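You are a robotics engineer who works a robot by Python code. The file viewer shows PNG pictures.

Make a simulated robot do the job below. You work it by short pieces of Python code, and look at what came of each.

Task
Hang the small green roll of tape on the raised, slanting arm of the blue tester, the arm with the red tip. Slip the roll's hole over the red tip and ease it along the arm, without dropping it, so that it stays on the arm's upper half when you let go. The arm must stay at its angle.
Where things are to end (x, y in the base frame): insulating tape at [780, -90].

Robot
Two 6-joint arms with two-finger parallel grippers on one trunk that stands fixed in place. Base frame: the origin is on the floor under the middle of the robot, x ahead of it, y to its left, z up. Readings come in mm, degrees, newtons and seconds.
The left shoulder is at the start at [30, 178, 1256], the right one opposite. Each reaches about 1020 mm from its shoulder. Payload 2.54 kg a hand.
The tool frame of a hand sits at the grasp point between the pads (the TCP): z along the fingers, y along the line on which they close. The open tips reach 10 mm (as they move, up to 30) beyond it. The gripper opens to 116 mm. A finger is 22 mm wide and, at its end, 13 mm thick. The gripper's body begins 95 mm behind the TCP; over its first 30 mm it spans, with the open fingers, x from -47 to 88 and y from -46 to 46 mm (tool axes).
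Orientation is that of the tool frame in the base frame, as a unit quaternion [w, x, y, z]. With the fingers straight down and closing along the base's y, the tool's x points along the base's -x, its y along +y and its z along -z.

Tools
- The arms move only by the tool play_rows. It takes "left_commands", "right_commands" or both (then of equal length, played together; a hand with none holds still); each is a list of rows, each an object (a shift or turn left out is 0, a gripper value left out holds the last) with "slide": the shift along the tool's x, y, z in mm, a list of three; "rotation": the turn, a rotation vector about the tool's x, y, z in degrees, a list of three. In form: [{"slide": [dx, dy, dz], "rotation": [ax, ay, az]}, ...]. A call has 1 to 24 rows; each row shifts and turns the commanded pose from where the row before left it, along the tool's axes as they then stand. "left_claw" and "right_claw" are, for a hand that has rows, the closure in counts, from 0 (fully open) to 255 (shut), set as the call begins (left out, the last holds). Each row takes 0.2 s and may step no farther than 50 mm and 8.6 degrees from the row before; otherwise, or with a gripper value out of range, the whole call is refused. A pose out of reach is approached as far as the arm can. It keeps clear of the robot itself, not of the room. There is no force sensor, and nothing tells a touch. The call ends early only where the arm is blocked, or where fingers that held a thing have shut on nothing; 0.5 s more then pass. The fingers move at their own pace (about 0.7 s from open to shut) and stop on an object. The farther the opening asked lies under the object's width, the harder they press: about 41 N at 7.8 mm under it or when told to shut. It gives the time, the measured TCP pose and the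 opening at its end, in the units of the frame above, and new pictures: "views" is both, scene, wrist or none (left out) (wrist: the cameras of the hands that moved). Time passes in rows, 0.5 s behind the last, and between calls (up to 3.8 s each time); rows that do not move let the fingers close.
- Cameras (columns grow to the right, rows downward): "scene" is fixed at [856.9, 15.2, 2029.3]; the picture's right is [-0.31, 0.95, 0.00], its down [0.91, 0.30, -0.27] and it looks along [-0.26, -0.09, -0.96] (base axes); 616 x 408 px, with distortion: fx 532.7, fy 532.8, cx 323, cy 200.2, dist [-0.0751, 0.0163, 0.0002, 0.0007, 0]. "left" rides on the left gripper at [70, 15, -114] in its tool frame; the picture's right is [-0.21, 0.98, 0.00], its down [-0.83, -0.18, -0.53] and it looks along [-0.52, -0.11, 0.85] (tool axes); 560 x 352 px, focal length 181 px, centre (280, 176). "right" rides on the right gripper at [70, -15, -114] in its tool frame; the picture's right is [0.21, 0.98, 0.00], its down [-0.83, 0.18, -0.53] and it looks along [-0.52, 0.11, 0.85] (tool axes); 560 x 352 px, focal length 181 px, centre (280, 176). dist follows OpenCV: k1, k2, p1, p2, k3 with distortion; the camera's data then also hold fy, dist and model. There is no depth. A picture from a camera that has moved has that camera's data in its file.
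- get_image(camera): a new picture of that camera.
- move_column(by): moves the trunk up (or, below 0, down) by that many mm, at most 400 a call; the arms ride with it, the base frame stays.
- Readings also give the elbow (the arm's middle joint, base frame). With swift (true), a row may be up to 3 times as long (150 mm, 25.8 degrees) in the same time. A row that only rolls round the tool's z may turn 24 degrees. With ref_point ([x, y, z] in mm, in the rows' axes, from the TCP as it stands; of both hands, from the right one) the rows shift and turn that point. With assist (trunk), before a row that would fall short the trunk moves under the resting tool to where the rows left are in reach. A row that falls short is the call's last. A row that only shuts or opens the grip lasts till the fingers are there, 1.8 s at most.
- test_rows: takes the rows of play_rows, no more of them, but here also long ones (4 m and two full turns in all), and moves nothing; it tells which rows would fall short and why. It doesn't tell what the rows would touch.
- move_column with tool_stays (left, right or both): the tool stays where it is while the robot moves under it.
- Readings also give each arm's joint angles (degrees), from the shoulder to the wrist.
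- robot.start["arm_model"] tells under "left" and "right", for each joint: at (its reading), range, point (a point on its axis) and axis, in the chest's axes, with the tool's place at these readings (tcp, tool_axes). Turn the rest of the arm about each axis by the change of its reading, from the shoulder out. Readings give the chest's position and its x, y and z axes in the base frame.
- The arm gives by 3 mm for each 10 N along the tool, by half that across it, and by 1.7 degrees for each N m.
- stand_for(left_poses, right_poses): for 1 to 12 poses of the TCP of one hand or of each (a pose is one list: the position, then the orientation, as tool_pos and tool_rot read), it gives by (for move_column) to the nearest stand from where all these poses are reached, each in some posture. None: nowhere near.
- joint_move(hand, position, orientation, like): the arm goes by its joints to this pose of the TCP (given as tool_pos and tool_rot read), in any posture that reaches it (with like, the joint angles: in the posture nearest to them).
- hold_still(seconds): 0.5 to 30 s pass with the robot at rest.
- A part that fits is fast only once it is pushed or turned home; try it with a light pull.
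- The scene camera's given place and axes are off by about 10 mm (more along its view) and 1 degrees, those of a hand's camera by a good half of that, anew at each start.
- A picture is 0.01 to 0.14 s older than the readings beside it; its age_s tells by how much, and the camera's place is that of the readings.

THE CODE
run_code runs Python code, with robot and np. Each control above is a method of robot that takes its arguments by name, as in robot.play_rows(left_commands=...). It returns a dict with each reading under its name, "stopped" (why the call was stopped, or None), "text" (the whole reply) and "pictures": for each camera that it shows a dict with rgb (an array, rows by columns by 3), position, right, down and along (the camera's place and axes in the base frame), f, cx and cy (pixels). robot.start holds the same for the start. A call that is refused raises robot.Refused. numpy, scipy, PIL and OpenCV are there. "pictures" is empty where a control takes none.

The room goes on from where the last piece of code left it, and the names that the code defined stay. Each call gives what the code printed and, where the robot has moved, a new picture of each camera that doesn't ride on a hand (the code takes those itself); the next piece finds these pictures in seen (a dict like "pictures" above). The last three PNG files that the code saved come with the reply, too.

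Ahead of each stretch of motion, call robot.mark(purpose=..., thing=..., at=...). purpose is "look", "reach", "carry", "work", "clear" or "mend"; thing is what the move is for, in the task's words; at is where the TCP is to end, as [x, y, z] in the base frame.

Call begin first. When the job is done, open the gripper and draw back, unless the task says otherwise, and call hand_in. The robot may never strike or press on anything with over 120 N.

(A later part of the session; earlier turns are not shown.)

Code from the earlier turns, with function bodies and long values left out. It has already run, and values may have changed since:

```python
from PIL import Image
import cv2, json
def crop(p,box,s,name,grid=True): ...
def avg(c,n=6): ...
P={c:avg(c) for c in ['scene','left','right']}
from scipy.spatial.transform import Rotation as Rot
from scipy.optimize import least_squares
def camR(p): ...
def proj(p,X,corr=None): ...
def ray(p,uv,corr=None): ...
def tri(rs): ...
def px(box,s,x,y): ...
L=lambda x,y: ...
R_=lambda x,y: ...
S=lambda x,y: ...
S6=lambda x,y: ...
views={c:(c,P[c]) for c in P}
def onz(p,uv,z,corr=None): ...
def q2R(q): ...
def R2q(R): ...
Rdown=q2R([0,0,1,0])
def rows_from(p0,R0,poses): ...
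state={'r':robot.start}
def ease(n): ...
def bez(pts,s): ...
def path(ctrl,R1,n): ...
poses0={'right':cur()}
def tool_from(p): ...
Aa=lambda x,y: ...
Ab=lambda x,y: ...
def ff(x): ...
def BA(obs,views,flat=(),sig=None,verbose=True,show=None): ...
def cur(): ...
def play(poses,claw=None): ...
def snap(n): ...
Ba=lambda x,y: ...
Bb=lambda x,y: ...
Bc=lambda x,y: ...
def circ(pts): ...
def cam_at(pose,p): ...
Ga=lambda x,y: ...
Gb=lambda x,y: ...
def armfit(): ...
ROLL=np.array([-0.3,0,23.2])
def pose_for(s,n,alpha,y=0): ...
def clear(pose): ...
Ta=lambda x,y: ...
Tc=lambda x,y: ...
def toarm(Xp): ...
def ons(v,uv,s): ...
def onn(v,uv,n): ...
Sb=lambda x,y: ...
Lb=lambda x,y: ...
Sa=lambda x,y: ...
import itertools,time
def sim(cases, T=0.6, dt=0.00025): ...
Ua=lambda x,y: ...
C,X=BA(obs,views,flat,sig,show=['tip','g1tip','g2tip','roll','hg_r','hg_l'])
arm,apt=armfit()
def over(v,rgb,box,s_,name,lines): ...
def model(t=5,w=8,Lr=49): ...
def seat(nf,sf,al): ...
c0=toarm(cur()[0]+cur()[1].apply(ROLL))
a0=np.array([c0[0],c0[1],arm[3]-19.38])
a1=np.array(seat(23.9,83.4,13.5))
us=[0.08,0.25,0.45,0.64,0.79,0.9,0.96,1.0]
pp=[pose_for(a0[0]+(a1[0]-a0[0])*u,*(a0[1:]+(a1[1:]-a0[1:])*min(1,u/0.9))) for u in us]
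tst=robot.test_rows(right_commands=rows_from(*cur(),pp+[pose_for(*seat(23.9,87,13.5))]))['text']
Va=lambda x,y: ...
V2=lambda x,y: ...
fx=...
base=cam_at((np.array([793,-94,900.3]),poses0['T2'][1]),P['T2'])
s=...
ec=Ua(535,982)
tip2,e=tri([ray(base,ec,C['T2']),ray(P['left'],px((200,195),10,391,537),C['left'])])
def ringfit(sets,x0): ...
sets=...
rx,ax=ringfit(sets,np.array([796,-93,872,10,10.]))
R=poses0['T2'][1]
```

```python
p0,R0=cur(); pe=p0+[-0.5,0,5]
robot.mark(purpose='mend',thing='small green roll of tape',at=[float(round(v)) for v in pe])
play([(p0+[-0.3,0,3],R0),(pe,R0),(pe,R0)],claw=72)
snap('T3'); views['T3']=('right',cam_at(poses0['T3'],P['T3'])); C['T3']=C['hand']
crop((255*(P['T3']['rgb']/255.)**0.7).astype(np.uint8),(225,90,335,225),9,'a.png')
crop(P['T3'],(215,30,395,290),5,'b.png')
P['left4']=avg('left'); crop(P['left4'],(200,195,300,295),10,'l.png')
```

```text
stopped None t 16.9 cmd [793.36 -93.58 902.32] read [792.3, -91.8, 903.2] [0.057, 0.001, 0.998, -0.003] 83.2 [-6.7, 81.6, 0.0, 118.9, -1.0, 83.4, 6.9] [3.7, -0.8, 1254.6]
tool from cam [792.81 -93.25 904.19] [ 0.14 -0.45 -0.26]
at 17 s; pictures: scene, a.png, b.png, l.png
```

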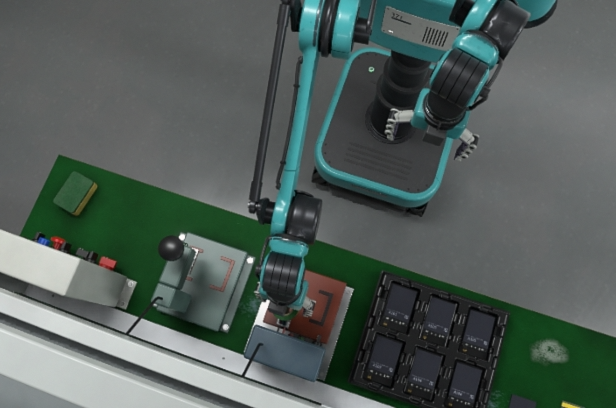

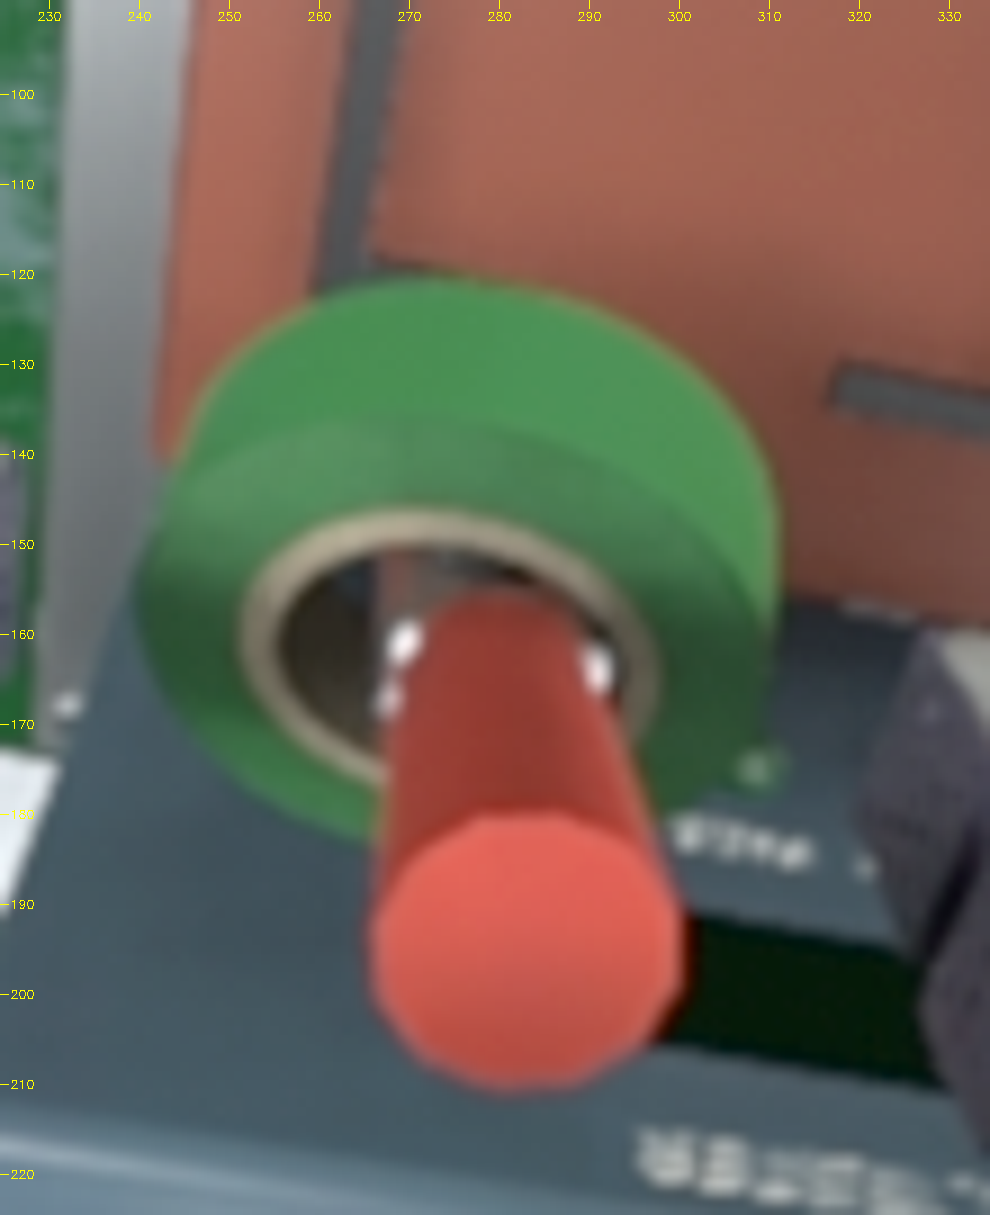

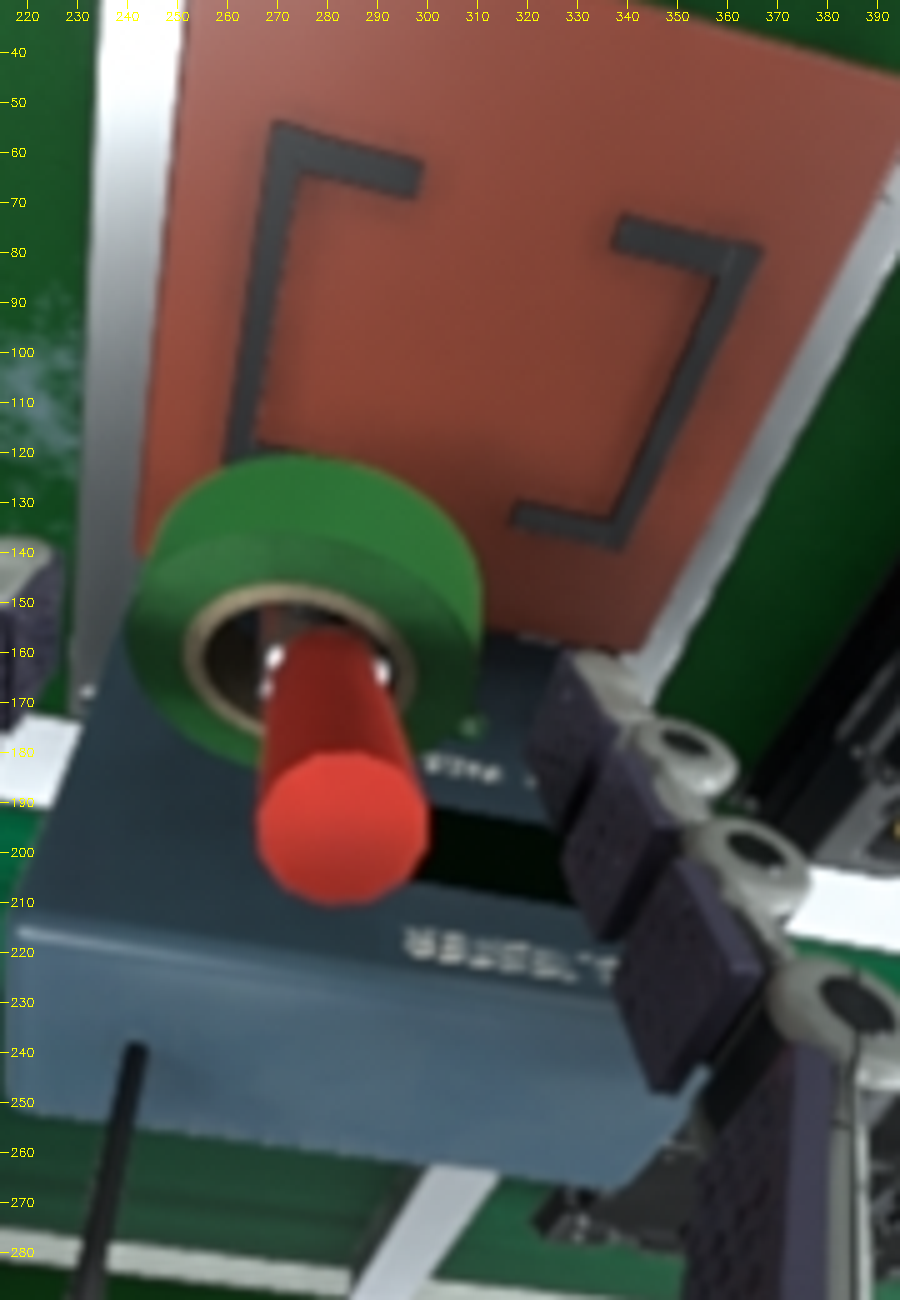

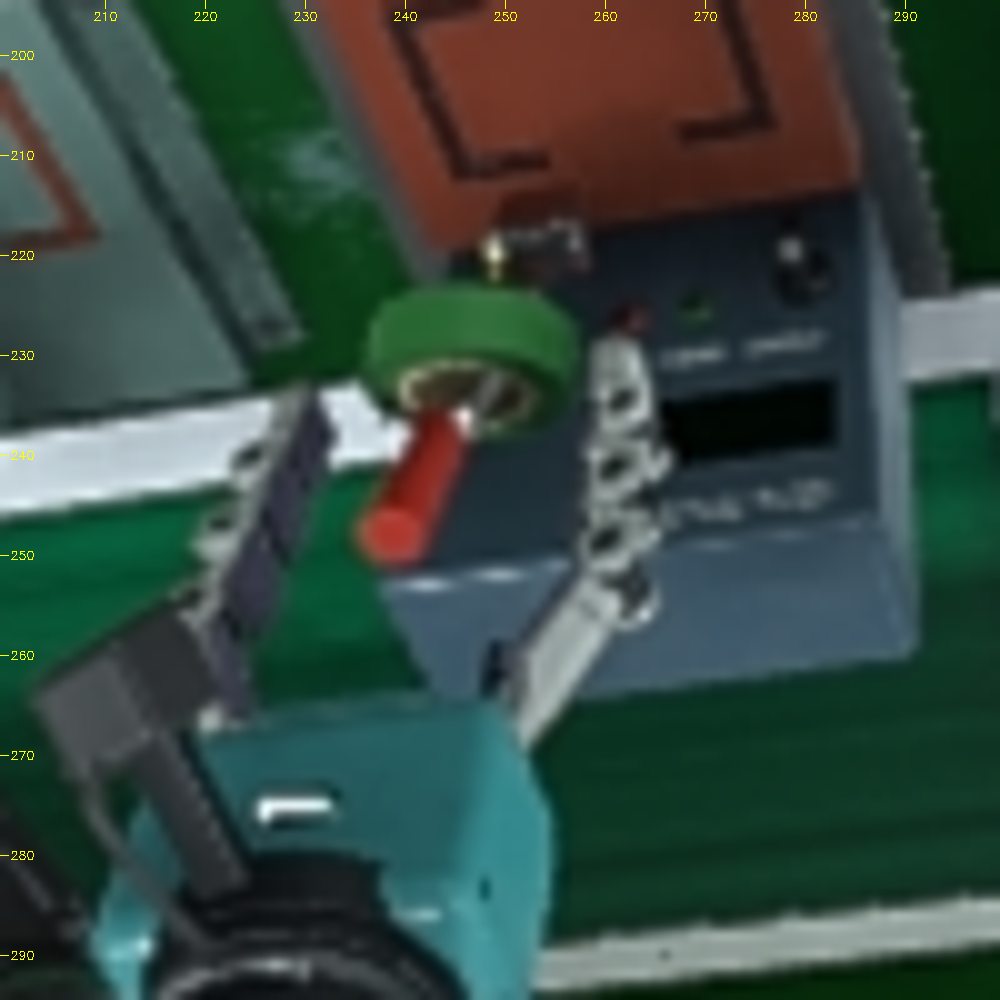

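```python
fx={'br_nr':Va(286,149),'br_nl':Va(737,259),'br_fl':Va(617,537),'cable':Va(136,1051)}
for k,uv in fx.items(): print(k,proj(views['T3'][1],X[k],C['hand'])[0]-uv)
Lc=lambda x,y:px((200,195),10,x,y)
ec=Ua(527,953); tip3,e=tri([ray(views['T3'][1],ec,C['T3']),ray(P['left'],Lc(391,536),C['left'])]); print('tip now',tip3,toarm(tip3),ons('T3',ec,0))
print([ons('T3',Ua(*a),0) for a in [(368,940),(686,935),(527,812),(527,1094)]])
sets=[('T3',31.4,9.5,[Ua(*a) for a in[(390,420),(500,428),(620,472),(720,548),(772,665),(134,585),(180,710),(270,797),(370,838),(680,812),(230,450)]]),
('T3',31.4,-9.5,[Ua(*a) for a in[(440,276),(560,293),(680,355),(760,450),(780,540),(300,308),(220,375)]]),
('T3',16.7,9.5,[Ua(*a) for a in[(277,640),(310,578),(410,545),(490,556),(550,585),(305,705),(370,752)]]),
('left',31.4,-9.5,[Lc(*a) for a in[(470,287),(400,300),(545,305),(572,335)]]),('left',31.4,9.5,[Lc(*a) for a in[(490,437),(548,420),(365,378)]])]
rx,ax=ringfit(sets,np.array([799,-93,868,5,15.]))
rx1,ax1=ringfit(sets[:3],np.array([799,-93,868,5,15.]))
# hinge post, for the pivot
def hp(v,uv): return onz(views[v][1],uv,789.3,C[v])
print('hinge T0',[hp('T0',Tc(*a)) for a in [(255,300),(668,375),(625,625),(205,540)]])
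print('hinge scene',[hp('scene',Sb(*a)) for a in [(268,635),(520,703),(470,865),(222,780),(350,790)]])
print('hinge B',[hp('B',Bb(*a)) for a in [(283,288),(478,308),(440,388),(275,372),(370,355)]])
print('hinge G0',[hp('G0',Gb(*a)) for a in [(277,832),(453,846),(272,888),(358,872)]])
print('axis at z789.3',apt(arm,(arm[2]-789.3)/np.cos(np.radians(arm[3])),0))
```

```text
br_nr [-1.22  0.16]
br_nl [-0.57  0.74]
br_fl [-1.37  0.1 ]
cable [-0.56  0.67]
tip now [767.09 -93.52 948.62] [-1.88  8.26  0.06] [0.   7.38 0.38]
[array([ 0.  ,  6.63, -7.73]), array([0.  , 9.85, 8.2 ]), array([ 0.  , 14.9 , -1.23]), array([ 0.  , -0.62,  2.08])]
ring [798.34 -93.88 866.85   3.87  15.47] axis [ 0.27 -0.07  0.96] rms 0.35605794744141256 arm frame [85.64  6.36 -0.31] [-0.82 -0.57 -0.07]
ring [798.64 -93.81 866.37   3.89  15.22] axis [ 0.26 -0.07  0.96] rms 0.2853565954183785 arm frame [86.19  6.24 -0.23] [-0.82 -0.57 -0.07]
hinge T0 [array([ 823.14, -108.24,  789.3 ]), array([821.8 , -78.44, 789.3 ]), array([842.36, -76.92, 789.3 ]), array([ 842.9 , -108.91,  789.3 ])]
hinge scene [array([ 824.1 , -108.78,  789.3 ]), array([822.21, -78.45, 789.3 ]), array([841.46, -77.94, 789.3 ]), array([ 841.4 , -108.37,  789.3 ]), array([837.79, -93.92, 789.3 ])]
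hinge B [array([ 822.78, -109.59,  789.3 ]), array([821.08, -78.22, 789.3 ]), array([842.38, -80.64, 789.3 ]), array([ 843.94, -108.14,  789.3 ]), array([836.33, -93.41, 789.3 ])]
hinge G0 [array([ 822.92, -108.91,  789.3 ]), array([821.64, -78.97, 789.3 ]), array([ 843.54, -107.62,  789.3 ]), array([834.39, -93.54, 789.3 ])]
axis at z789.3 [832.81 -93.58 789.3 ]
at 17 s; pictures: none, as the robot has not moved
```

```python
TH=19.7
def ringR(al,be): return (Rot.from_rotvec(np.radians(np.c_[-np.atleast_1d(be),-np.atleast_1d(al),0*np.atleast_1d(al)]))).as_matrix()
def segs_for(dp,tb):
    o=np.ones(len(dp)); V=lambda a,b,c:np.stack([a*o,b*o,c*o],1)
    sg=[(V(-tb,y,-49),V(-tb,y,-170),0) for y in(-8,8)]+[(V(tb,y,-49),V(tb,y,-170),0) for y in(-8,8)]+[(V(14,y,-77),V(14,y,-127),0) for y in(-5,5)]+[(V(5,y,-77),V(14,y,-77),0) for y in(-5,5)]+[(V(14,0,-s),V(dp-1.5,0,-s),1.5) for s in(84,120)]
    return np.stack([s[0] for s in sg],1),np.stack([s[1] for s in sg],1),np.array([s[2] for s in sg])
def contacts(p,R,a,b,rad,ri):
    N,K=a.shape[:2]; ro=31.2; h=9.5; rm=((ri+ro)/2)[:,None,None]; hw=((ro-ri)/2)[:,None,None]; e=0.3
    def sdf(q):
        r=np.hypot(q[...,0],q[...,1]); u=abs(r-rm)-hw+e; w=abs(q[...,2])-h+e
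        return np.hypot(np.maximum(u,0),np.maximum(w,0))+np.minimum(np.maximum(u,w),0)-e
    la=np.einsum('nji,nkj->nki',R,a-p[:,None]); ld=np.einsum('nji,nkj->nki',R,b-a); G=np.linspace(-1,1,9)
    t=np.broadcast_to(np.linspace(0,1,41),(N,K,41)); wd=1/40
    for j in range(6):
        d=sdf(la[:,:,None]+t[...,None]*ld[:,:,None]); tb_=np.take_along_axis(t,d.argmin(2)[...,None],2); t=np.clip(tb_+wd*G,0,1); wd/=4
    q=la+tb_*ld; E=np.r_[np.zeros((1,3)),np.eye(3)*1e-3]; d=sdf(q[:,:,None]+E); gr=(d[...,1:]-d[...,:1]); gr/=np.linalg.norm(gr,axis=2,keepdims=True)+1e-12
    n=-np.einsum('nij,nkj->nki',R,gr); return rad-d[...,0],n,np.einsum('nij,nkj->nki',R,q)+n*rad[:,None]
def place(al,be,y,gap,dp,tb,ri):
    N=len(al); R=ringR(al,be); a,b,rad=segs_for(dp,tb); p=np.c_[0*y,y,-66+0*y]
    for st in (1,.1):
        for i in range(13):
            q=p+[st,0,0]; ok=contacts(q,R,a[:,:2],b[:,:2],rad[:2],ri)[0].max(1)<0; p[ok]=q[ok]
    p[:,0]-=gap
    for st in (1,.1):
        for i in range(22):
            q=p-[0,0,st]; ok=contacts(q,R,a,b,rad,ri)[0].max(1)<0; p[ok]=q[ok]
    good=contacts(p,R,a,b,rad,ri)[0].max(1)<0
    return p,R,good
def sim2(p,R,mu,dp,tb,ri,T=0.5,dt=3e-4):
    N=len(p); a,b,rad=segs_for(dp,tb); K=len(rad); g=9810*np.array([np.sin(np.radians(TH)),0,-np.cos(np.radians(TH))])
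    v=np.zeros((N,3)); w=np.zeros((N,3)); ft=np.zeros((N,K,3)); I=np.array([345,345,630.]); k=2e5; c=250
    for it in range(int(T/dt)):
        pen,n,r=contacts(p,R,a,b,rad,ri)
        vc=v[:,None]+np.cross(w[:,None],r); vn=(vc*n).sum(2); fn=np.where(pen>0,np.maximum(k*pen-c*vn,0),0)
        vt=vc-vn[...,None]*n; ft=ft-k*vt*dt; ft-=(ft*n).sum(2,keepdims=True)*n; lim=(mu[:,None]*fn)[...,None]
        ft*=np.minimum(1,lim/(np.linalg.norm(ft,axis=2,keepdims=True)+1e-9)); f2=ft-c*vt; f2*=np.minimum(1,lim/(np.linalg.norm(f2,axis=2,keepdims=True)+1e-9))
        F=fn[...,None]*n+f2; live=(p[:,2]>-135)[:,None]
        v=(v+(F.sum(1)+g)*dt)*live; w=(w+np.einsum('nij,nj->ni',R,np.einsum('nji,nj->ni',R,np.cross(r,F).sum(1))/I)*dt)*live
        p=p+v*dt; R=Rot.from_rotvec(w*dt).as_matrix()@R
    return p,R
rel=[(al,be,y) for al in(0,10,20,26) for be in(-20,-10,0,10,20) for y in(0,2,4,6) if not(y==0 and be<0)]
A=np.array(rel,float); o=np.ones(len(A)); p_,R__,good=place(A[:,0],A[:,1],A[:,2],.3*o,26.8*o,5*o,16.5*o); rel=[r for r,g_ in zip(rel,good) if g_]; print(len(rel))
env=[(mu,dp,tb,ri) for mu in(.5,.7,1) for dp,tb,ri in[(26.3,4,16.7),(26.8,5,16.5)]]
A=np.array([r+e for r in rel for e in env],float); al,be,y,mu,dp,tb,ri=A.T
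p_,R__,good=place(al,be,y,.3+0*y,dp,tb,ri); t0=time.time(); pf,Rf=sim2(p_+[0,0,.5],R__,mu,dp,tb,ri,T=0.4); print(time.time()-t0)
for i,r in enumerate(rel):
    j=slice(i*len(env),(i+1)*len(env)); print(r,'start n,s',p_[j][1,0].round(1),-p_[j][1,2].round(1),'final s',-pf[j,2].round(0))
```

```text
40
12.85590648651123
(0, -20, 2) start n,s 3.4 71.5 final s [86. 85. 86. 85. 85. 84.]
(0, -10, 2) start n,s 6.2 72.4 final s [80. 84. 83. 83. 82. 82.]
(0, -10, 4) start n,s 3.7 72.1 final s [85. 84. 84. 83. 83. 83.]
(0, 0, 0) start n,s 9.1 73.1 final s [135.  74. 135.  74. 116.  74.]
(0, 0, 2) start n,s 7.8 73.0 final s [118.  83. 118.  81. 118.  80.]
(0, 0, 4) start n,s 6.0 73.0 final s [84. 83. 82. 81. 82. 81.]
(0, 0, 6) start n,s 3.4 73.0 final s [85. 84. 84. 83. 84. 83.]
(0, 10, 0) start n,s 8.0 72.8 final s [135.  85. 118.  81. 118.  79.]
(0, 10, 2) start n,s 6.2 73.1 final s [118.  83.  81.  83.  84.  84.]
(0, 10, 4) start n,s 3.7 73.5 final s [84. 83. 84. 83. 83. 82.]
(0, 20, 0) start n,s 6.1 72.2 final s [80. 84. 85. 85. 83. 83.]
(0, 20, 2) start n,s 3.4 73.0 final s [84. 84. 86. 85. 85. 84.]
(10, -20, 2) start n,s 0.8 74.5 final s [86. 85. 86. 85. 85. 85.]
(10, -10, 2) start n,s 4.1 75.4 final s [86. 85. 84. 83. 83. 83.]
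(10, -10, 4) start n,s 1.5 75.0 final s [86. 85. 85. 84. 84. 84.]
(10, 0, 0) start n,s 7.3 76.0 final s [118.  81. 118.  77. 118.  77.]
(10, 0, 2) start n,s 6.0 76.0 final s [81. 83. 80. 81. 79. 80.]
(10, 0, 4) start n,s 4.2 75.9 final s [84. 84. 83. 82. 82. 82.]
(10, 0, 6) start n,s 1.6 75.8 final s [84. 83. 83. 83. 83. 82.]
(10, 10, 0) start n,s 5.9 75.9 final s [81. 85. 80. 82. 80. 80.]
(10, 10, 2) start n,s 7.2 76.2 final s [118.  82. 118.  77.  82.  77.]
(10, 10, 4) start n,s 5.6 76.5 final s [80. 82. 80. 81. 80. 80.]
(10, 20, 0) start n,s 3.6 75.4 final s [86. 85. 86. 85. 83. 83.]
(10, 20, 2) start n,s 5.6 76.1 final s [79. 83. 80. 83. 80. 81.]
(20, -10, 2) start n,s 1.7 78.7 final s [86. 85. 85. 85. 84. 84.]
(20, 0, 0) start n,s 5.0 79.3 final s [80. 84. 80. 80. 80. 80.]
(20, 0, 2) start n,s 3.8 79.2 final s [85. 84. 83. 83. 82. 82.]
(20, 0, 4) start n,s 2.1 79.1 final s [85. 84. 84. 84. 84. 83.]
(20, 10, 0) start n,s 3.4 79.1 final s [86. 85. 84. 84. 83. 83.]
(20, 10, 2) start n,s 4.7 79.5 final s [82. 84. 80. 81. 80. 81.]
(20, 10, 4) start n,s 4.0 79.8 final s [83. 82. 82. 82. 82. 82.]
(20, 20, 0) start n,s 0.9 78.7 final s [86. 85. 86. 85. 85. 85.]
(20, 20, 2) start n,s 2.9 79.5 final s [86. 85. 85. 84. 83. 83.]
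(26, -10, 2) start n,s 0.2 80.7 final s [86. 85. 86. 85. 85. 84.]
(26, 0, 0) start n,s 3.6 81.2 final s [84. 84. 82. 82. 82. 82.]
(26, 0, 2) start n,s 2.4 81.2 final s [86. 85. 84. 84. 84. 83.]
(26, 0, 4) start n,s 0.8 81.0 final s [85. 84. 85. 84. 85. 84.]
(26, 10, 0) start n,s 1.9 81.1 final s [86. 85. 85. 85. 84. 84.]
(26, 10, 2) start n,s 3.1 81.5 final s [86. 85. 83. 83. 83. 83.]
(26, 10, 4) start n,s 2.7 81.7 final s [84. 83. 84. 83. 83. 83.]
at 17 s; pictures: none, as the robot has not moved
```

```python
rc=(rx[:3]+rx1[:3])/2
Rg=Rot.from_rotvec(np.radians(3.0)*np.array([0.965,0,-0.263]))*Rot.from_euler('y',-19,degrees=True)*Rdown
print('closing axis . roll axis',Rg.apply([0,1,0])@ax)
pg=rc-Rg.apply([0,0,18.5]); pp=path([pg],Rg,5); print(pg)
tst=robot.test_rows(right_commands=rows_from(*cur(),pp))['text']; print(tst)
print(robot.test_rows(right_commands=rows_from(*cur(),[(pg-[0,0,12],Rg)]))['text'])
for ph in (22,25,28):
    R_g=Rot.from_euler('y',-ph,degrees=True)*Rdown; print(ph,robot.test_rows(right_commands=rows_from(*cur(),[(rc-R_g.apply([0,0,18.5])-[0,0,20],R_g)]))['text'])
```

```text
closing axis . roll axis -0.014277873482046765
[792.46 -94.65 884.08]
every row is in reach
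every row is in reach
22 every row is in reach
25 every row is in reach
28 every row is in reach
at 17 s; pictures: scene
```

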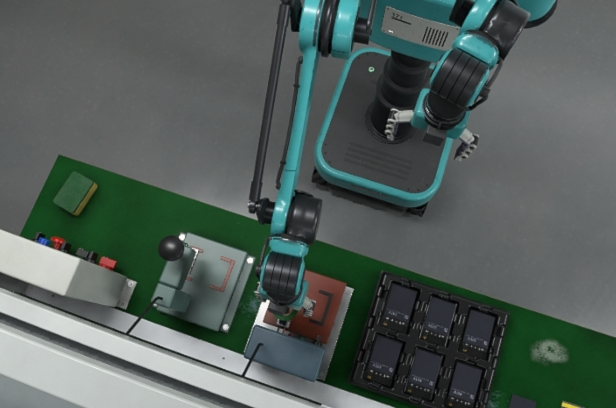

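```python
robot.mark(purpose='mend',thing='small green roll of tape',at=[float(round(v)) for v in pg])
play(pp)
def look(n,box=(215,90,345,270),s_=7):
    snap(n); views[n]=('right',cam_at(poses0[n],P[n])); C[n]=C['hand']
    crop((255*(P[n]['rgb']/255.)**0.7).astype(np.uint8),box,s_,'a.png')
look('T4')
def ringlines(c,ax):
    an=np.linspace(0,2*np.pi,60); u=np.cross([0,1,0],ax); u/=np.linalg.norm(u); w=np.cross(ax,u)
    return [[c+h*ax+r*(u*np.cos(a)+w*np.sin(a)) for a in an] for r,h in[(31.3,9.5),(31.3,-9.5),(16.7,9.5)]]
arm0=arm.copy(); PIV=apt(arm0,170,0); print(PIV)
def arm_at(d):
    a=arm0.copy(); a[3]+=d; th=np.radians(a[3]); a[:3]=PIV+170*np.array([-np.sin(th),0,np.cos(th)]); return a
arm=arm_at(2.5)
over('T4',P['T4']['rgb'],(228,100,328,270),7,'b.png',model()[:3]+ringlines(rc,ax))
```

```text
stopped None t 18.2 cmd [792.46 -94.65 884.08] read [791.1, -93.8, 885.2] [0.167, 0.009, 0.986, 0.023] 83.2 [-6.3, 75.8, 0.0, 133.1, 0.3, 70.4, 7.3] [3.9, -0.8, 1254.6]
tool from cam [791.47 -94.51 886.33] [ 0.14 -0.31 -0.52]
[832.72 -93.58 789.55]
at 18 s; pictures: scene, r.png, a.png, b.png
```

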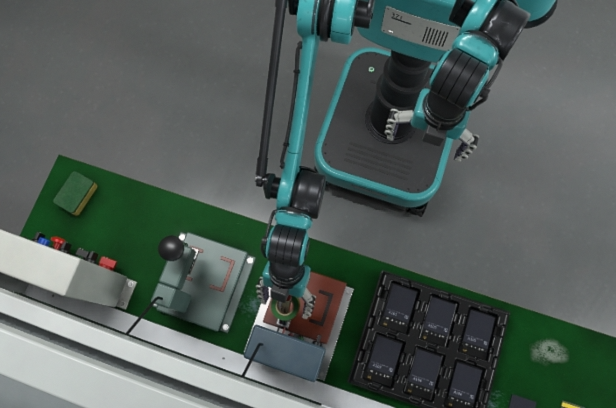

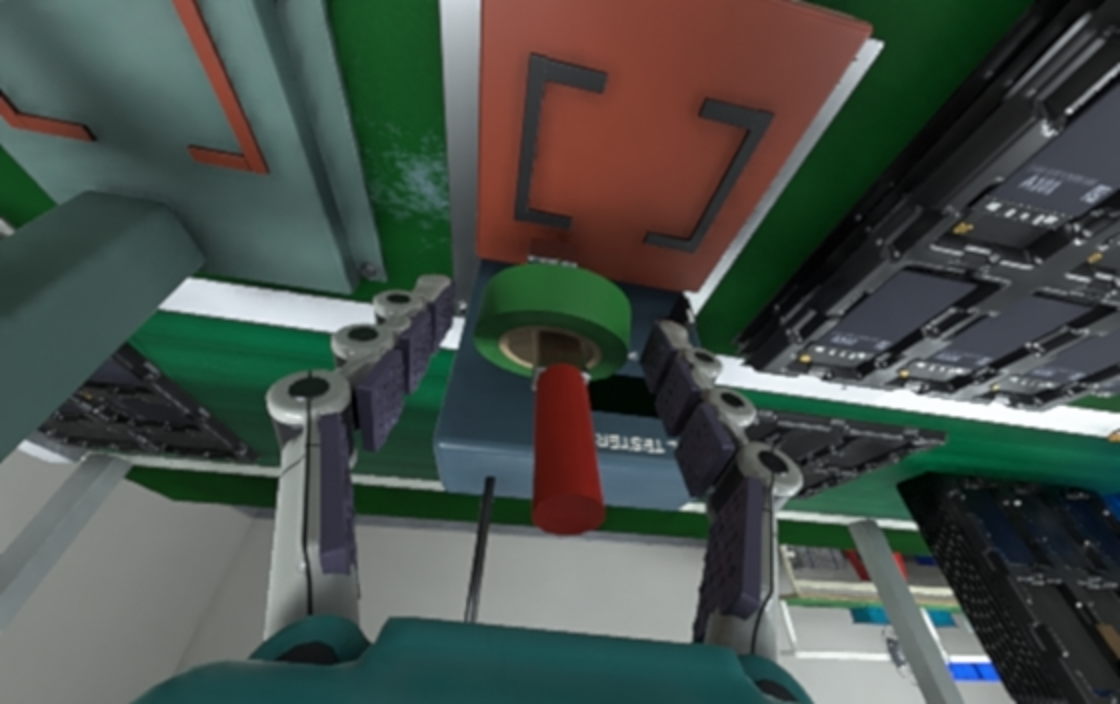

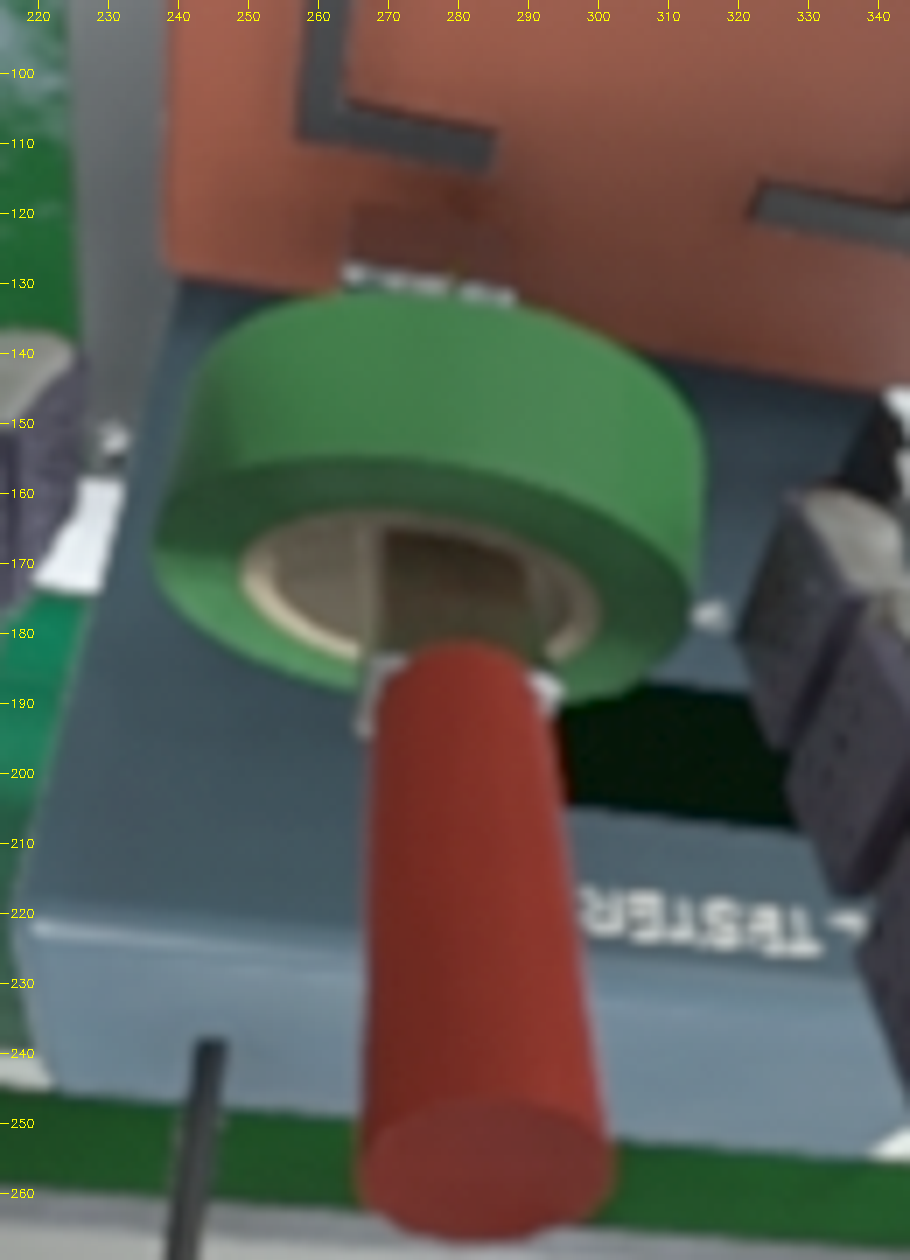

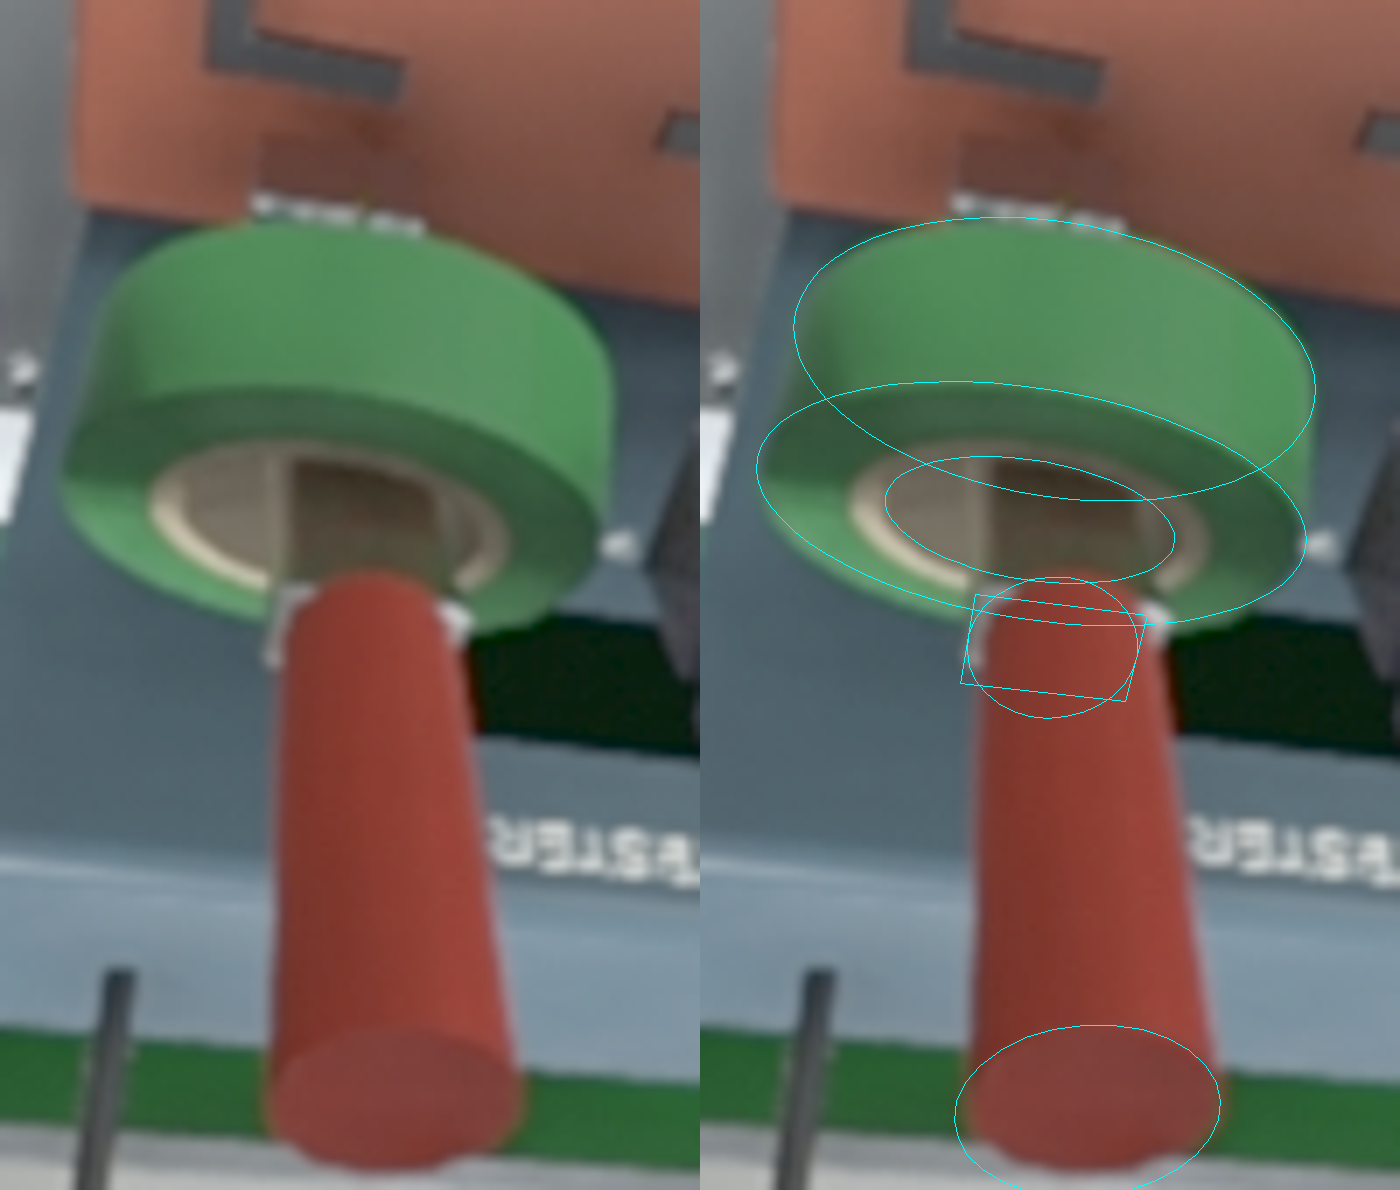

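```python
P['T4']['rgb']=avg('right',24)['rgb']
crop((255*(P['T4']['rgb']/255.)**0.6).astype(np.uint8),(255,160,305,205),22,'a.png')
g=cv2.cvtColor(P['T4']['rgb'],cv2.COLOR_RGB2GRAY); g=np.clip(g*1.8,0,255).astype(np.uint8); crop(np.dstack([g]*3),(255,160,305,205),22,'b.png')
P['s4']=avg('scene',12); crop((255*(P['s4']['rgb']/255.)**0.6).astype(np.uint8),(255,285,315,340),16,'s.png')
Wa=lambda x,y:px((215,90),7,x,y)
print('tip',[ons('T4',Wa(*a),0) for a in [(359,1172),(616,1168),(488,1098),(488,1244)]])
for s_ in (48,49,50): print(s_,[ons('T4',Wa(*a),s_) for a in [(372,652),(568,680),(357,738),(468,638)]])
for k,uv in dict(br_fr=Wa(322,120),pl_fr=Wa(162,272),hg_r=Wa(343,270),hg_l=Wa(516,292),cable=Wa(212,1046)).items(): print(k,proj(views['T4'][1],X[k],C['hand'])[0]-uv)
```

```text
tip [array([ 0.  ,  0.4 , -7.27]), array([0.  , 2.41, 7.97]), array([ 0.  ,  7.62, -0.87]), array([ 0.  , -5.58,  1.67])]
48 [array([48.  ,  6.96, -7.76]), array([48.  ,  6.59, 10.41]), array([48.  , -2.55, -7.78]), array([48.  ,  9.66,  0.5 ])]
49 [array([49.  ,  6.35, -7.68]), array([49.  ,  5.97, 10.68]), array([49.  , -3.26, -7.7 ]), array([49.  ,  9.08,  0.67])]
50 [array([50.  ,  5.74, -7.6 ]), array([50.  ,  5.36, 10.95]), array([50.  , -3.96, -7.62]), array([50.  ,  8.5 ,  0.84])]
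br_fr [-1.37  0.14]
pl_fr [-0.41  0.35]
hg_r [-1.05  0.52]
hg_l [-0.94  0.71]
cable [-0.33  0.11]
at 18 s; pictures: a.png, b.png, s.png
```

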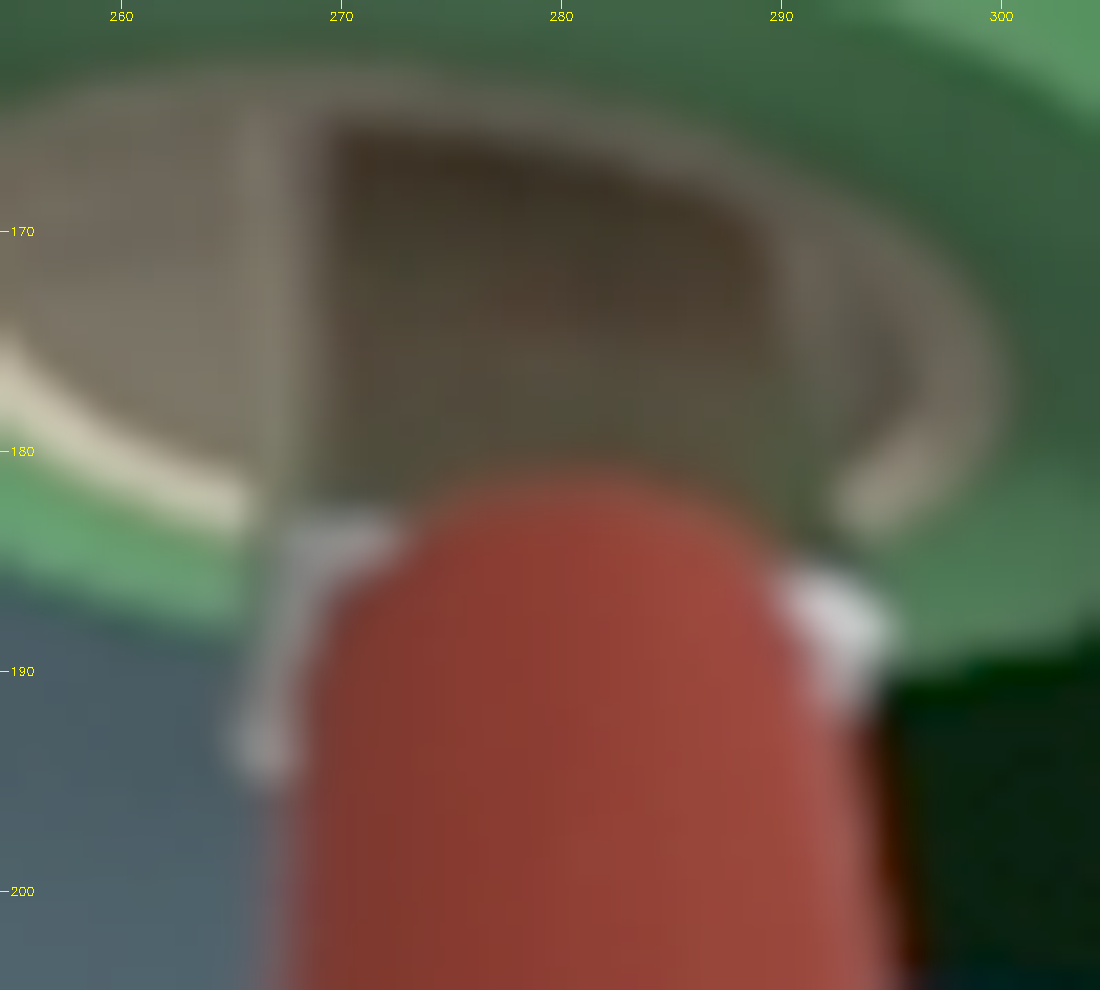

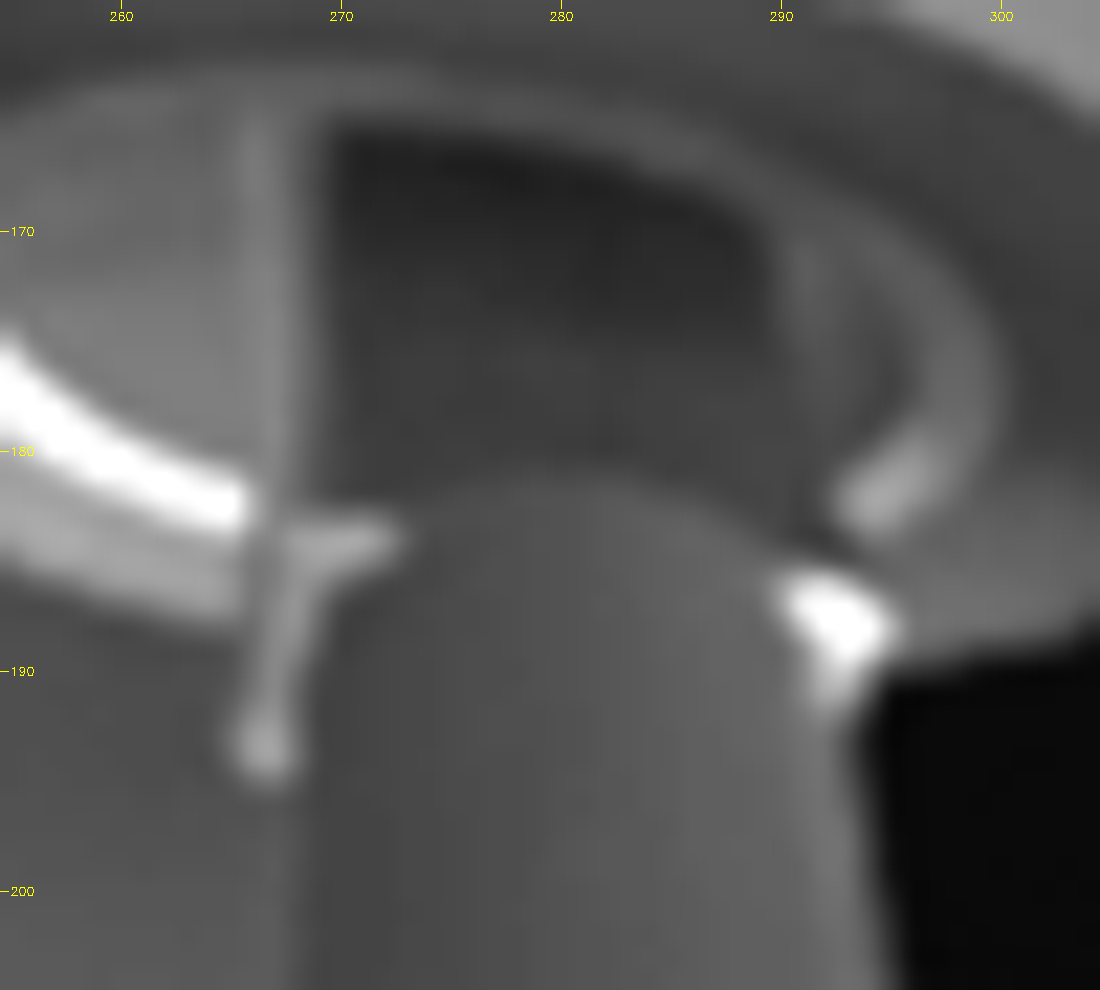

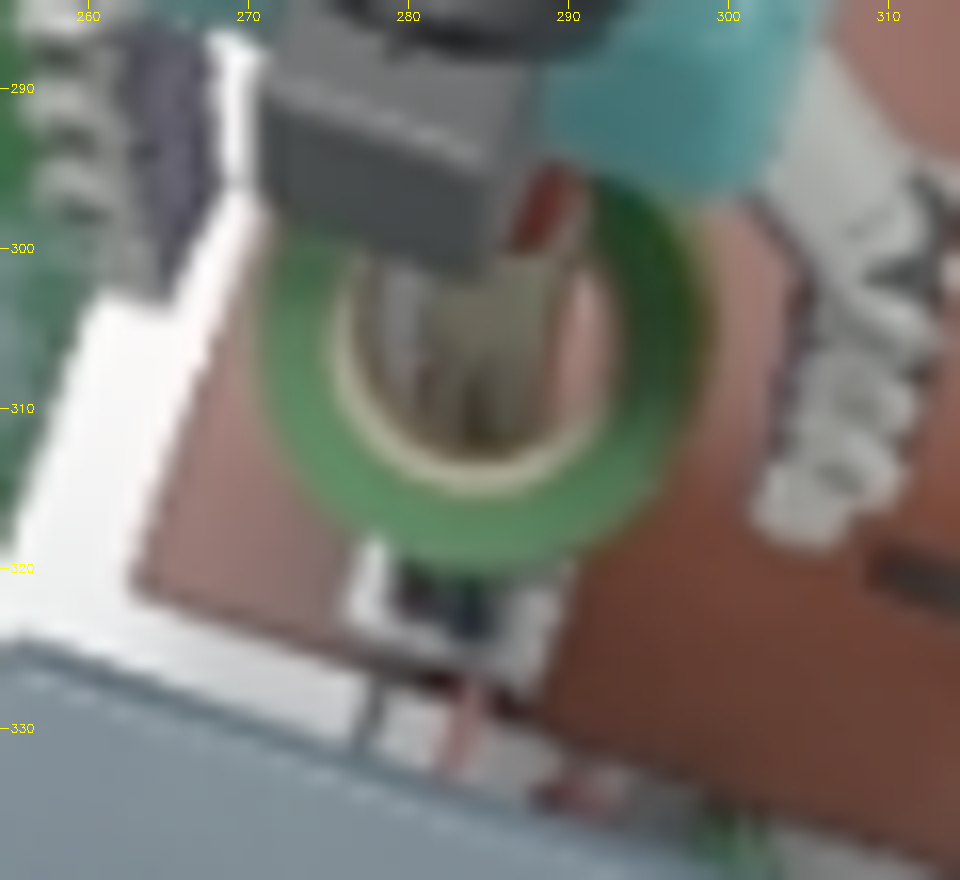

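```python
def segs_for(dp,tb):
    o=np.ones(len(dp)); V=lambda a,b,c:np.stack([a*o,b*o,c*o],1)
    sg=[(V(-tb,y,-50),V(-tb,y,-140),0) for y in(-9,9)]+[(V(tb,y,-50),V(tb,y,-140),0) for y in(-9,9)]+[(V(14,y,-77),V(14,y,-127),0) for y in(-5,5)]+[(V(-tb,y,-50),V(tb,y,-50),0) for y in(-9,9)]+[(V(14,0,-s),V(dp-1.5,0,-s),1.5) for s in(84,120)]
    sg+=[(V(0,0,-7),V(0,0,-40),7.5),(V(0,0,-41),V(0,0,-49.5),7.5)]
    return np.stack([s[0] for s in sg],1),np.stack([s[1] for s in sg],1),np.array([s[2] for s in sg])
rel=[(ph,gap,al,0) for ph in(0,4,8,14,22,32,45,60,90) for gap in(0.05,.4) for al in (0,)]+[(ph,0.05,al,be) for ph in (14,32) for al,be in[(3,0),(-3,0),(0,3),(0,-3)]]
env=[(mu,26.7,5,ri) for mu in(.5,.6,.7,.8,.9,1,1.2) for ri in(16,16.6)]
A=np.array([r+e for r in rel for e in env],float); ph,gap,al,be,mu,dp,tb,ri=A.T
R__=ringR(al,be); a,b,rad=segs_for(dp,tb); u=np.c_[np.cos(np.radians(ph)),np.sin(np.radians(ph)),0*ph]; p_=np.c_[0*ph,0*ph,-37+0*ph]
for st in (1,.1,.01):
    for i in range(11):
        q=p_+st*u; ok=contacts(q,R__,a,b,rad,ri)[0].max(1)<0; p_[ok]=q[ok]
p_-=u*gap[:,None]
for i in range(45):
    q=p_-[0,0,.1]; ok=contacts(q,R__,a,b,rad,ri)[0].max(1)<0; p_[ok]=q[ok]
t0=time.time(); pf,Rf=sim2(p_+[0,0,.1],R__,mu,dp,tb,ri,T=0.7); print(time.time()-t0); print([e[0] for e in env])
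for i,r in enumerate(rel):
    j=slice(i*len(env),(i+1)*len(env)); print(r,'final s',-pf[j,2].round(0),'y',pf[j,1][-3].round(1))
```

```text
38.07474732398987
[0.5, 0.5, 0.6, 0.6, 0.7, 0.7, 0.8, 0.8, 0.9, 0.9, 1, 1, 1.2, 1.2]
(0, 0.05, 0, 0) final s [83. 84. 84. 85. 84. 85. 84. 85. 84. 85. 84. 85. 83. 84.] y -0.1
(0, 0.4, 0, 0) final s [84. 85. 84. 85. 84. 85. 84. 85. 84. 85. 84. 85. 83. 84.] y 0.0
(4, 0.05, 0, 0) final s [84. 85. 84. 85. 83. 84. 83. 85. 84. 84. 83. 85. 81. 83.] y -1.7
(4, 0.4, 0, 0) final s [84. 85. 84. 84. 84. 84. 83. 85. 82. 84. 82. 85. 83. 82.] y -1.6
(8, 0.05, 0, 0) final s [84. 85. 84. 84. 83. 84. 82. 84. 81. 85. 83. 84. 81. 81.] y -2.2
(8, 0.4, 0, 0) final s [84. 85. 83. 84. 83. 84. 83. 84. 82. 84. 84. 84. 80. 85.] y -1.1
(14, 0.05, 0, 0) final s [84. 85. 84. 85. 82. 85. 81. 84. 83. 84. 82. 84. 82. 81.] y -2.1
(14, 0.4, 0, 0) final s [84. 85. 83. 84. 82. 83. 81. 83. 80. 82. 83. 84. 80. 81.] y -1.1
(22, 0.05, 0, 0) final s [84. 85. 82. 84. 81. 82. 80. 81. 80. 81. 82. 82. 83. 84.] y -0.6
(22, 0.4, 0, 0) final s [84. 85. 82. 85. 81. 83. 81. 81. 82. 81. 82. 82. 83. 80.] y -3.4
(32, 0.05, 0, 0) final s [84. 85. 84. 82. 84. 81. 83. 81. 82. 82. 81. 81. 83. 84.] y -1.4
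(32, 0.4, 0, 0) final s [84. 85. 81. 82. 84. 81. 84. 82. 82. 82. 81. 81. 83. 84.] y -3.2
(45, 0.05, 0, 0) final s [84. 85. 82. 82. 83. 83. 84. 85. 84. 84. 84. 85. 83. 84.] y 0.4
(45, 0.4, 0, 0) final s [84. 85. 82. 83. 84. 83. 84. 85. 84. 84. 83. 83. 83. 84.] y -0.9
(60, 0.05, 0, 0) final s [84. 85. 84. 85. 83. 85. 83. 85. 84. 84. 84. 85. 84. 83.] y 0.0
(60, 0.4, 0, 0) final s [84. 85. 84. 85. 84. 85. 83. 85. 84. 85. 84. 84. 84. 85.] y 2.1
(90, 0.05, 0, 0) final s [84. 85. 84. 85. 84. 85. 84. 85. 84. 85. 84. 84. 82. 79.] y 2.5
(90, 0.4, 0, 0) final s [84. 85. 84. 85. 84. 85. 84. 85. 84. 85. 83. 84. 82. 83.] y 0.8
(14, 0.05, 3, 0) final s [84. 84. 82. 84. 81. 82. 80. 82. 81. 81. 82. 81. 83. 83.] y -1.2
(14, 0.05, -3, 0) final s [84. 85. 84. 84. 83. 84. 83. 84. 82. 85. 81. 84. 82. 81.] y -1.8
(14, 0.05, 0, 3) final s [84. 85. 84. 84. 83. 84. 81. 84. 82. 82. 84. 83. 80. 82.] y -2.4
(14, 0.05, 0, -3) final s [84. 85. 84. 85. 82. 84. 81. 84. 81. 84. 82. 84. 80. 80.] y -1.8
(32, 0.05, 3, 0) final s [84. 85. 84. 83. 82. 81. 82. 81. 81. 81. 81. 82. 83. 85.] y -0.8
(32, 0.05, -3, 0) final s [84. 85. 82. 84. 80. 82. 81. 82. 83. 82. 81. 81. 83. 81.] y -2.9
(32, 0.05, 0, 3) final s [84. 85. 81. 83. 83. 81. 84. 85. 84. 84. 84. 82. 83. 42.] y -3.2
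(32, 0.05, 0, -3) final s [84. 85. 83. 85. 81. 81. 82. 81. 82. 83. 81. 80. 83. 84.] y -2.6
at 18 s; pictures: none, as the robot has not moved
```

```python
OPT=dict(e=0.02,poly=0,rot=0)
def contacts(p,R,a,b,rad,ri):
    N,K=a.shape[:2]; ro=31.2; h=9.5; rm=((ri+ro)/2)[:,None,None]; hw=((ro-ri)/2)[:,None,None]; e=OPT['e']
    def sdf(q):
        r=np.hypot(q[...,0],q[...,1]); u=abs(r-rm)-hw+e; w=abs(q[...,2])-h+e
        return np.hypot(np.maximum(u,0),np.maximum(w,0))+np.minimum(np.maximum(u,w),0)-e
    la=np.einsum('nji,nkj->nki',R,a-p[:,None]); ld=np.einsum('nji,nkj->nki',R,b-a); G=np.linspace(-1,1,9)
    t=np.broadcast_to(np.linspace(0,1,31),(N,K,31)); wd=1/30
    for j in range(6):
        d=sdf(la[:,:,None]+t[...,None]*ld[:,:,None]); tb_=np.take_along_axis(t,d.argmin(2)[...,None],2); t=np.clip(tb_+wd*G,0,1); wd/=4
    q=la+tb_*ld; E=np.r_[np.zeros((1,3)),np.eye(3)*1e-4]; d=sdf(q[:,:,None]+E); gr=(d[...,1:]-d[...,:1]); gr/=np.linalg.norm(gr,axis=2,keepdims=True)+1e-12
    n=-np.einsum('nij,nkj->nki',R,gr); return rad-d[...,0],n,np.einsum('nij,nkj->nki',R,q)+n*rad[:,None]
rel=[(ph,gap,0,0) for ph in(0,2,4,8,14,22,32,60,90) for gap in(0.0,.2)]
env=[(mu,26.7,5,ri) for mu in(.6,.7,.8,1,1.2) for ri in(16,16.6)]
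A=np.array([r+e for r in rel for e in env],float); ph,gap,al,be,mu,dp,tb,ri=A.T
R__=ringR(al,be); a,b,rad=segs_for(dp,tb); u=np.c_[np.cos(np.radians(ph)),np.sin(np.radians(ph)),0*ph]
p_=np.c_[0*ph,0*ph,-40.45+0*ph]+u*(ri-7.5-gap)[:,None]
t0=time.time(); pf,Rf=sim2(p_,R__,mu,dp,tb,ri,T=0.7); print(time.time()-t0); print([e[0] for e in env])
for i,r in enumerate(rel):
    j=slice(i*len(env),(i+1)*len(env)); print(r,'final s',-pf[j,2].round(0),'y',pf[j,1][-3].round(1))
```

```text
17.604305267333984
[0.6, 0.6, 0.7, 0.7, 0.8, 0.8, 1, 1, 1.2, 1.2]
(0, 0.0, 0, 0) final s [41. 85. 41. 85. 41. 41. 41. 41. 41. 85.] y -0.0
(0, 0.2, 0, 0) final s [84. 85. 84. 83. 82. 85. 41. 85. 41. 84.] y -0.0
(2, 0.0, 0, 0) final s [83. 84. 82. 83. 82. 83. 83. 84. 82. 83.] y -1.9
(2, 0.2, 0, 0) final s [83. 84. 82. 83. 82. 83. 83. 84. 80. 82.] y -2.5
(4, 0.0, 0, 0) final s [83. 83. 81. 83. 82. 83. 83. 84. 82. 83.] y -2.0
(4, 0.2, 0, 0) final s [83. 83. 82. 83. 82. 82. 64. 83. 81. 83.] y -2.6
(8, 0.0, 0, 0) final s [82. 83. 82. 82. 81. 83. 82. 84. 81. 82.] y -2.0
(8, 0.2, 0, 0) final s [82. 83. 82. 82. 81. 84. 63. 84. 81. 81.] y -2.3
(14, 0.0, 0, 0) final s [81. 82. 81. 82. 80. 83. 81. 83. 83. 82.] y 2.7
(14, 0.2, 0, 0) final s [82. 83. 81. 82. 81. 82. 79. 83. 81. 81.] y -2.5
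(22, 0.0, 0, 0) final s [81. 83. 81. 82. 81. 81. 83. 81. 83. 84.] y 3.4
(22, 0.2, 0, 0) final s [82. 82. 80. 82. 80. 80. 80. 82. 82. 85.] y 2.8
(32, 0.0, 0, 0) final s [83. 84. 84. 84. 81. 82. 83. 83. 80. 82.] y -1.6
(32, 0.2, 0, 0) final s [82. 83. 82. 83. 84. 83. 83. 81. 80. 81.] y 3.6
(60, 0.0, 0, 0) final s [83. 83. 83. 83. 83. 83. 84. 85. 83. 85.] y 0.4
(60, 0.2, 0, 0) final s [84. 84. 83. 83. 83. 84. 84. 85. 82. 83.] y -0.4
(90, 0.0, 0, 0) final s [83. 84. 84. 84. 84. 82. 83. 83. 79. 81.] y 2.2
(90, 0.2, 0, 0) final s [83. 85. 83. 83. 82. 83. 83. 83. 82. 82.] y 1.8
at 18 s; pictures: none, as the robot has not moved
```

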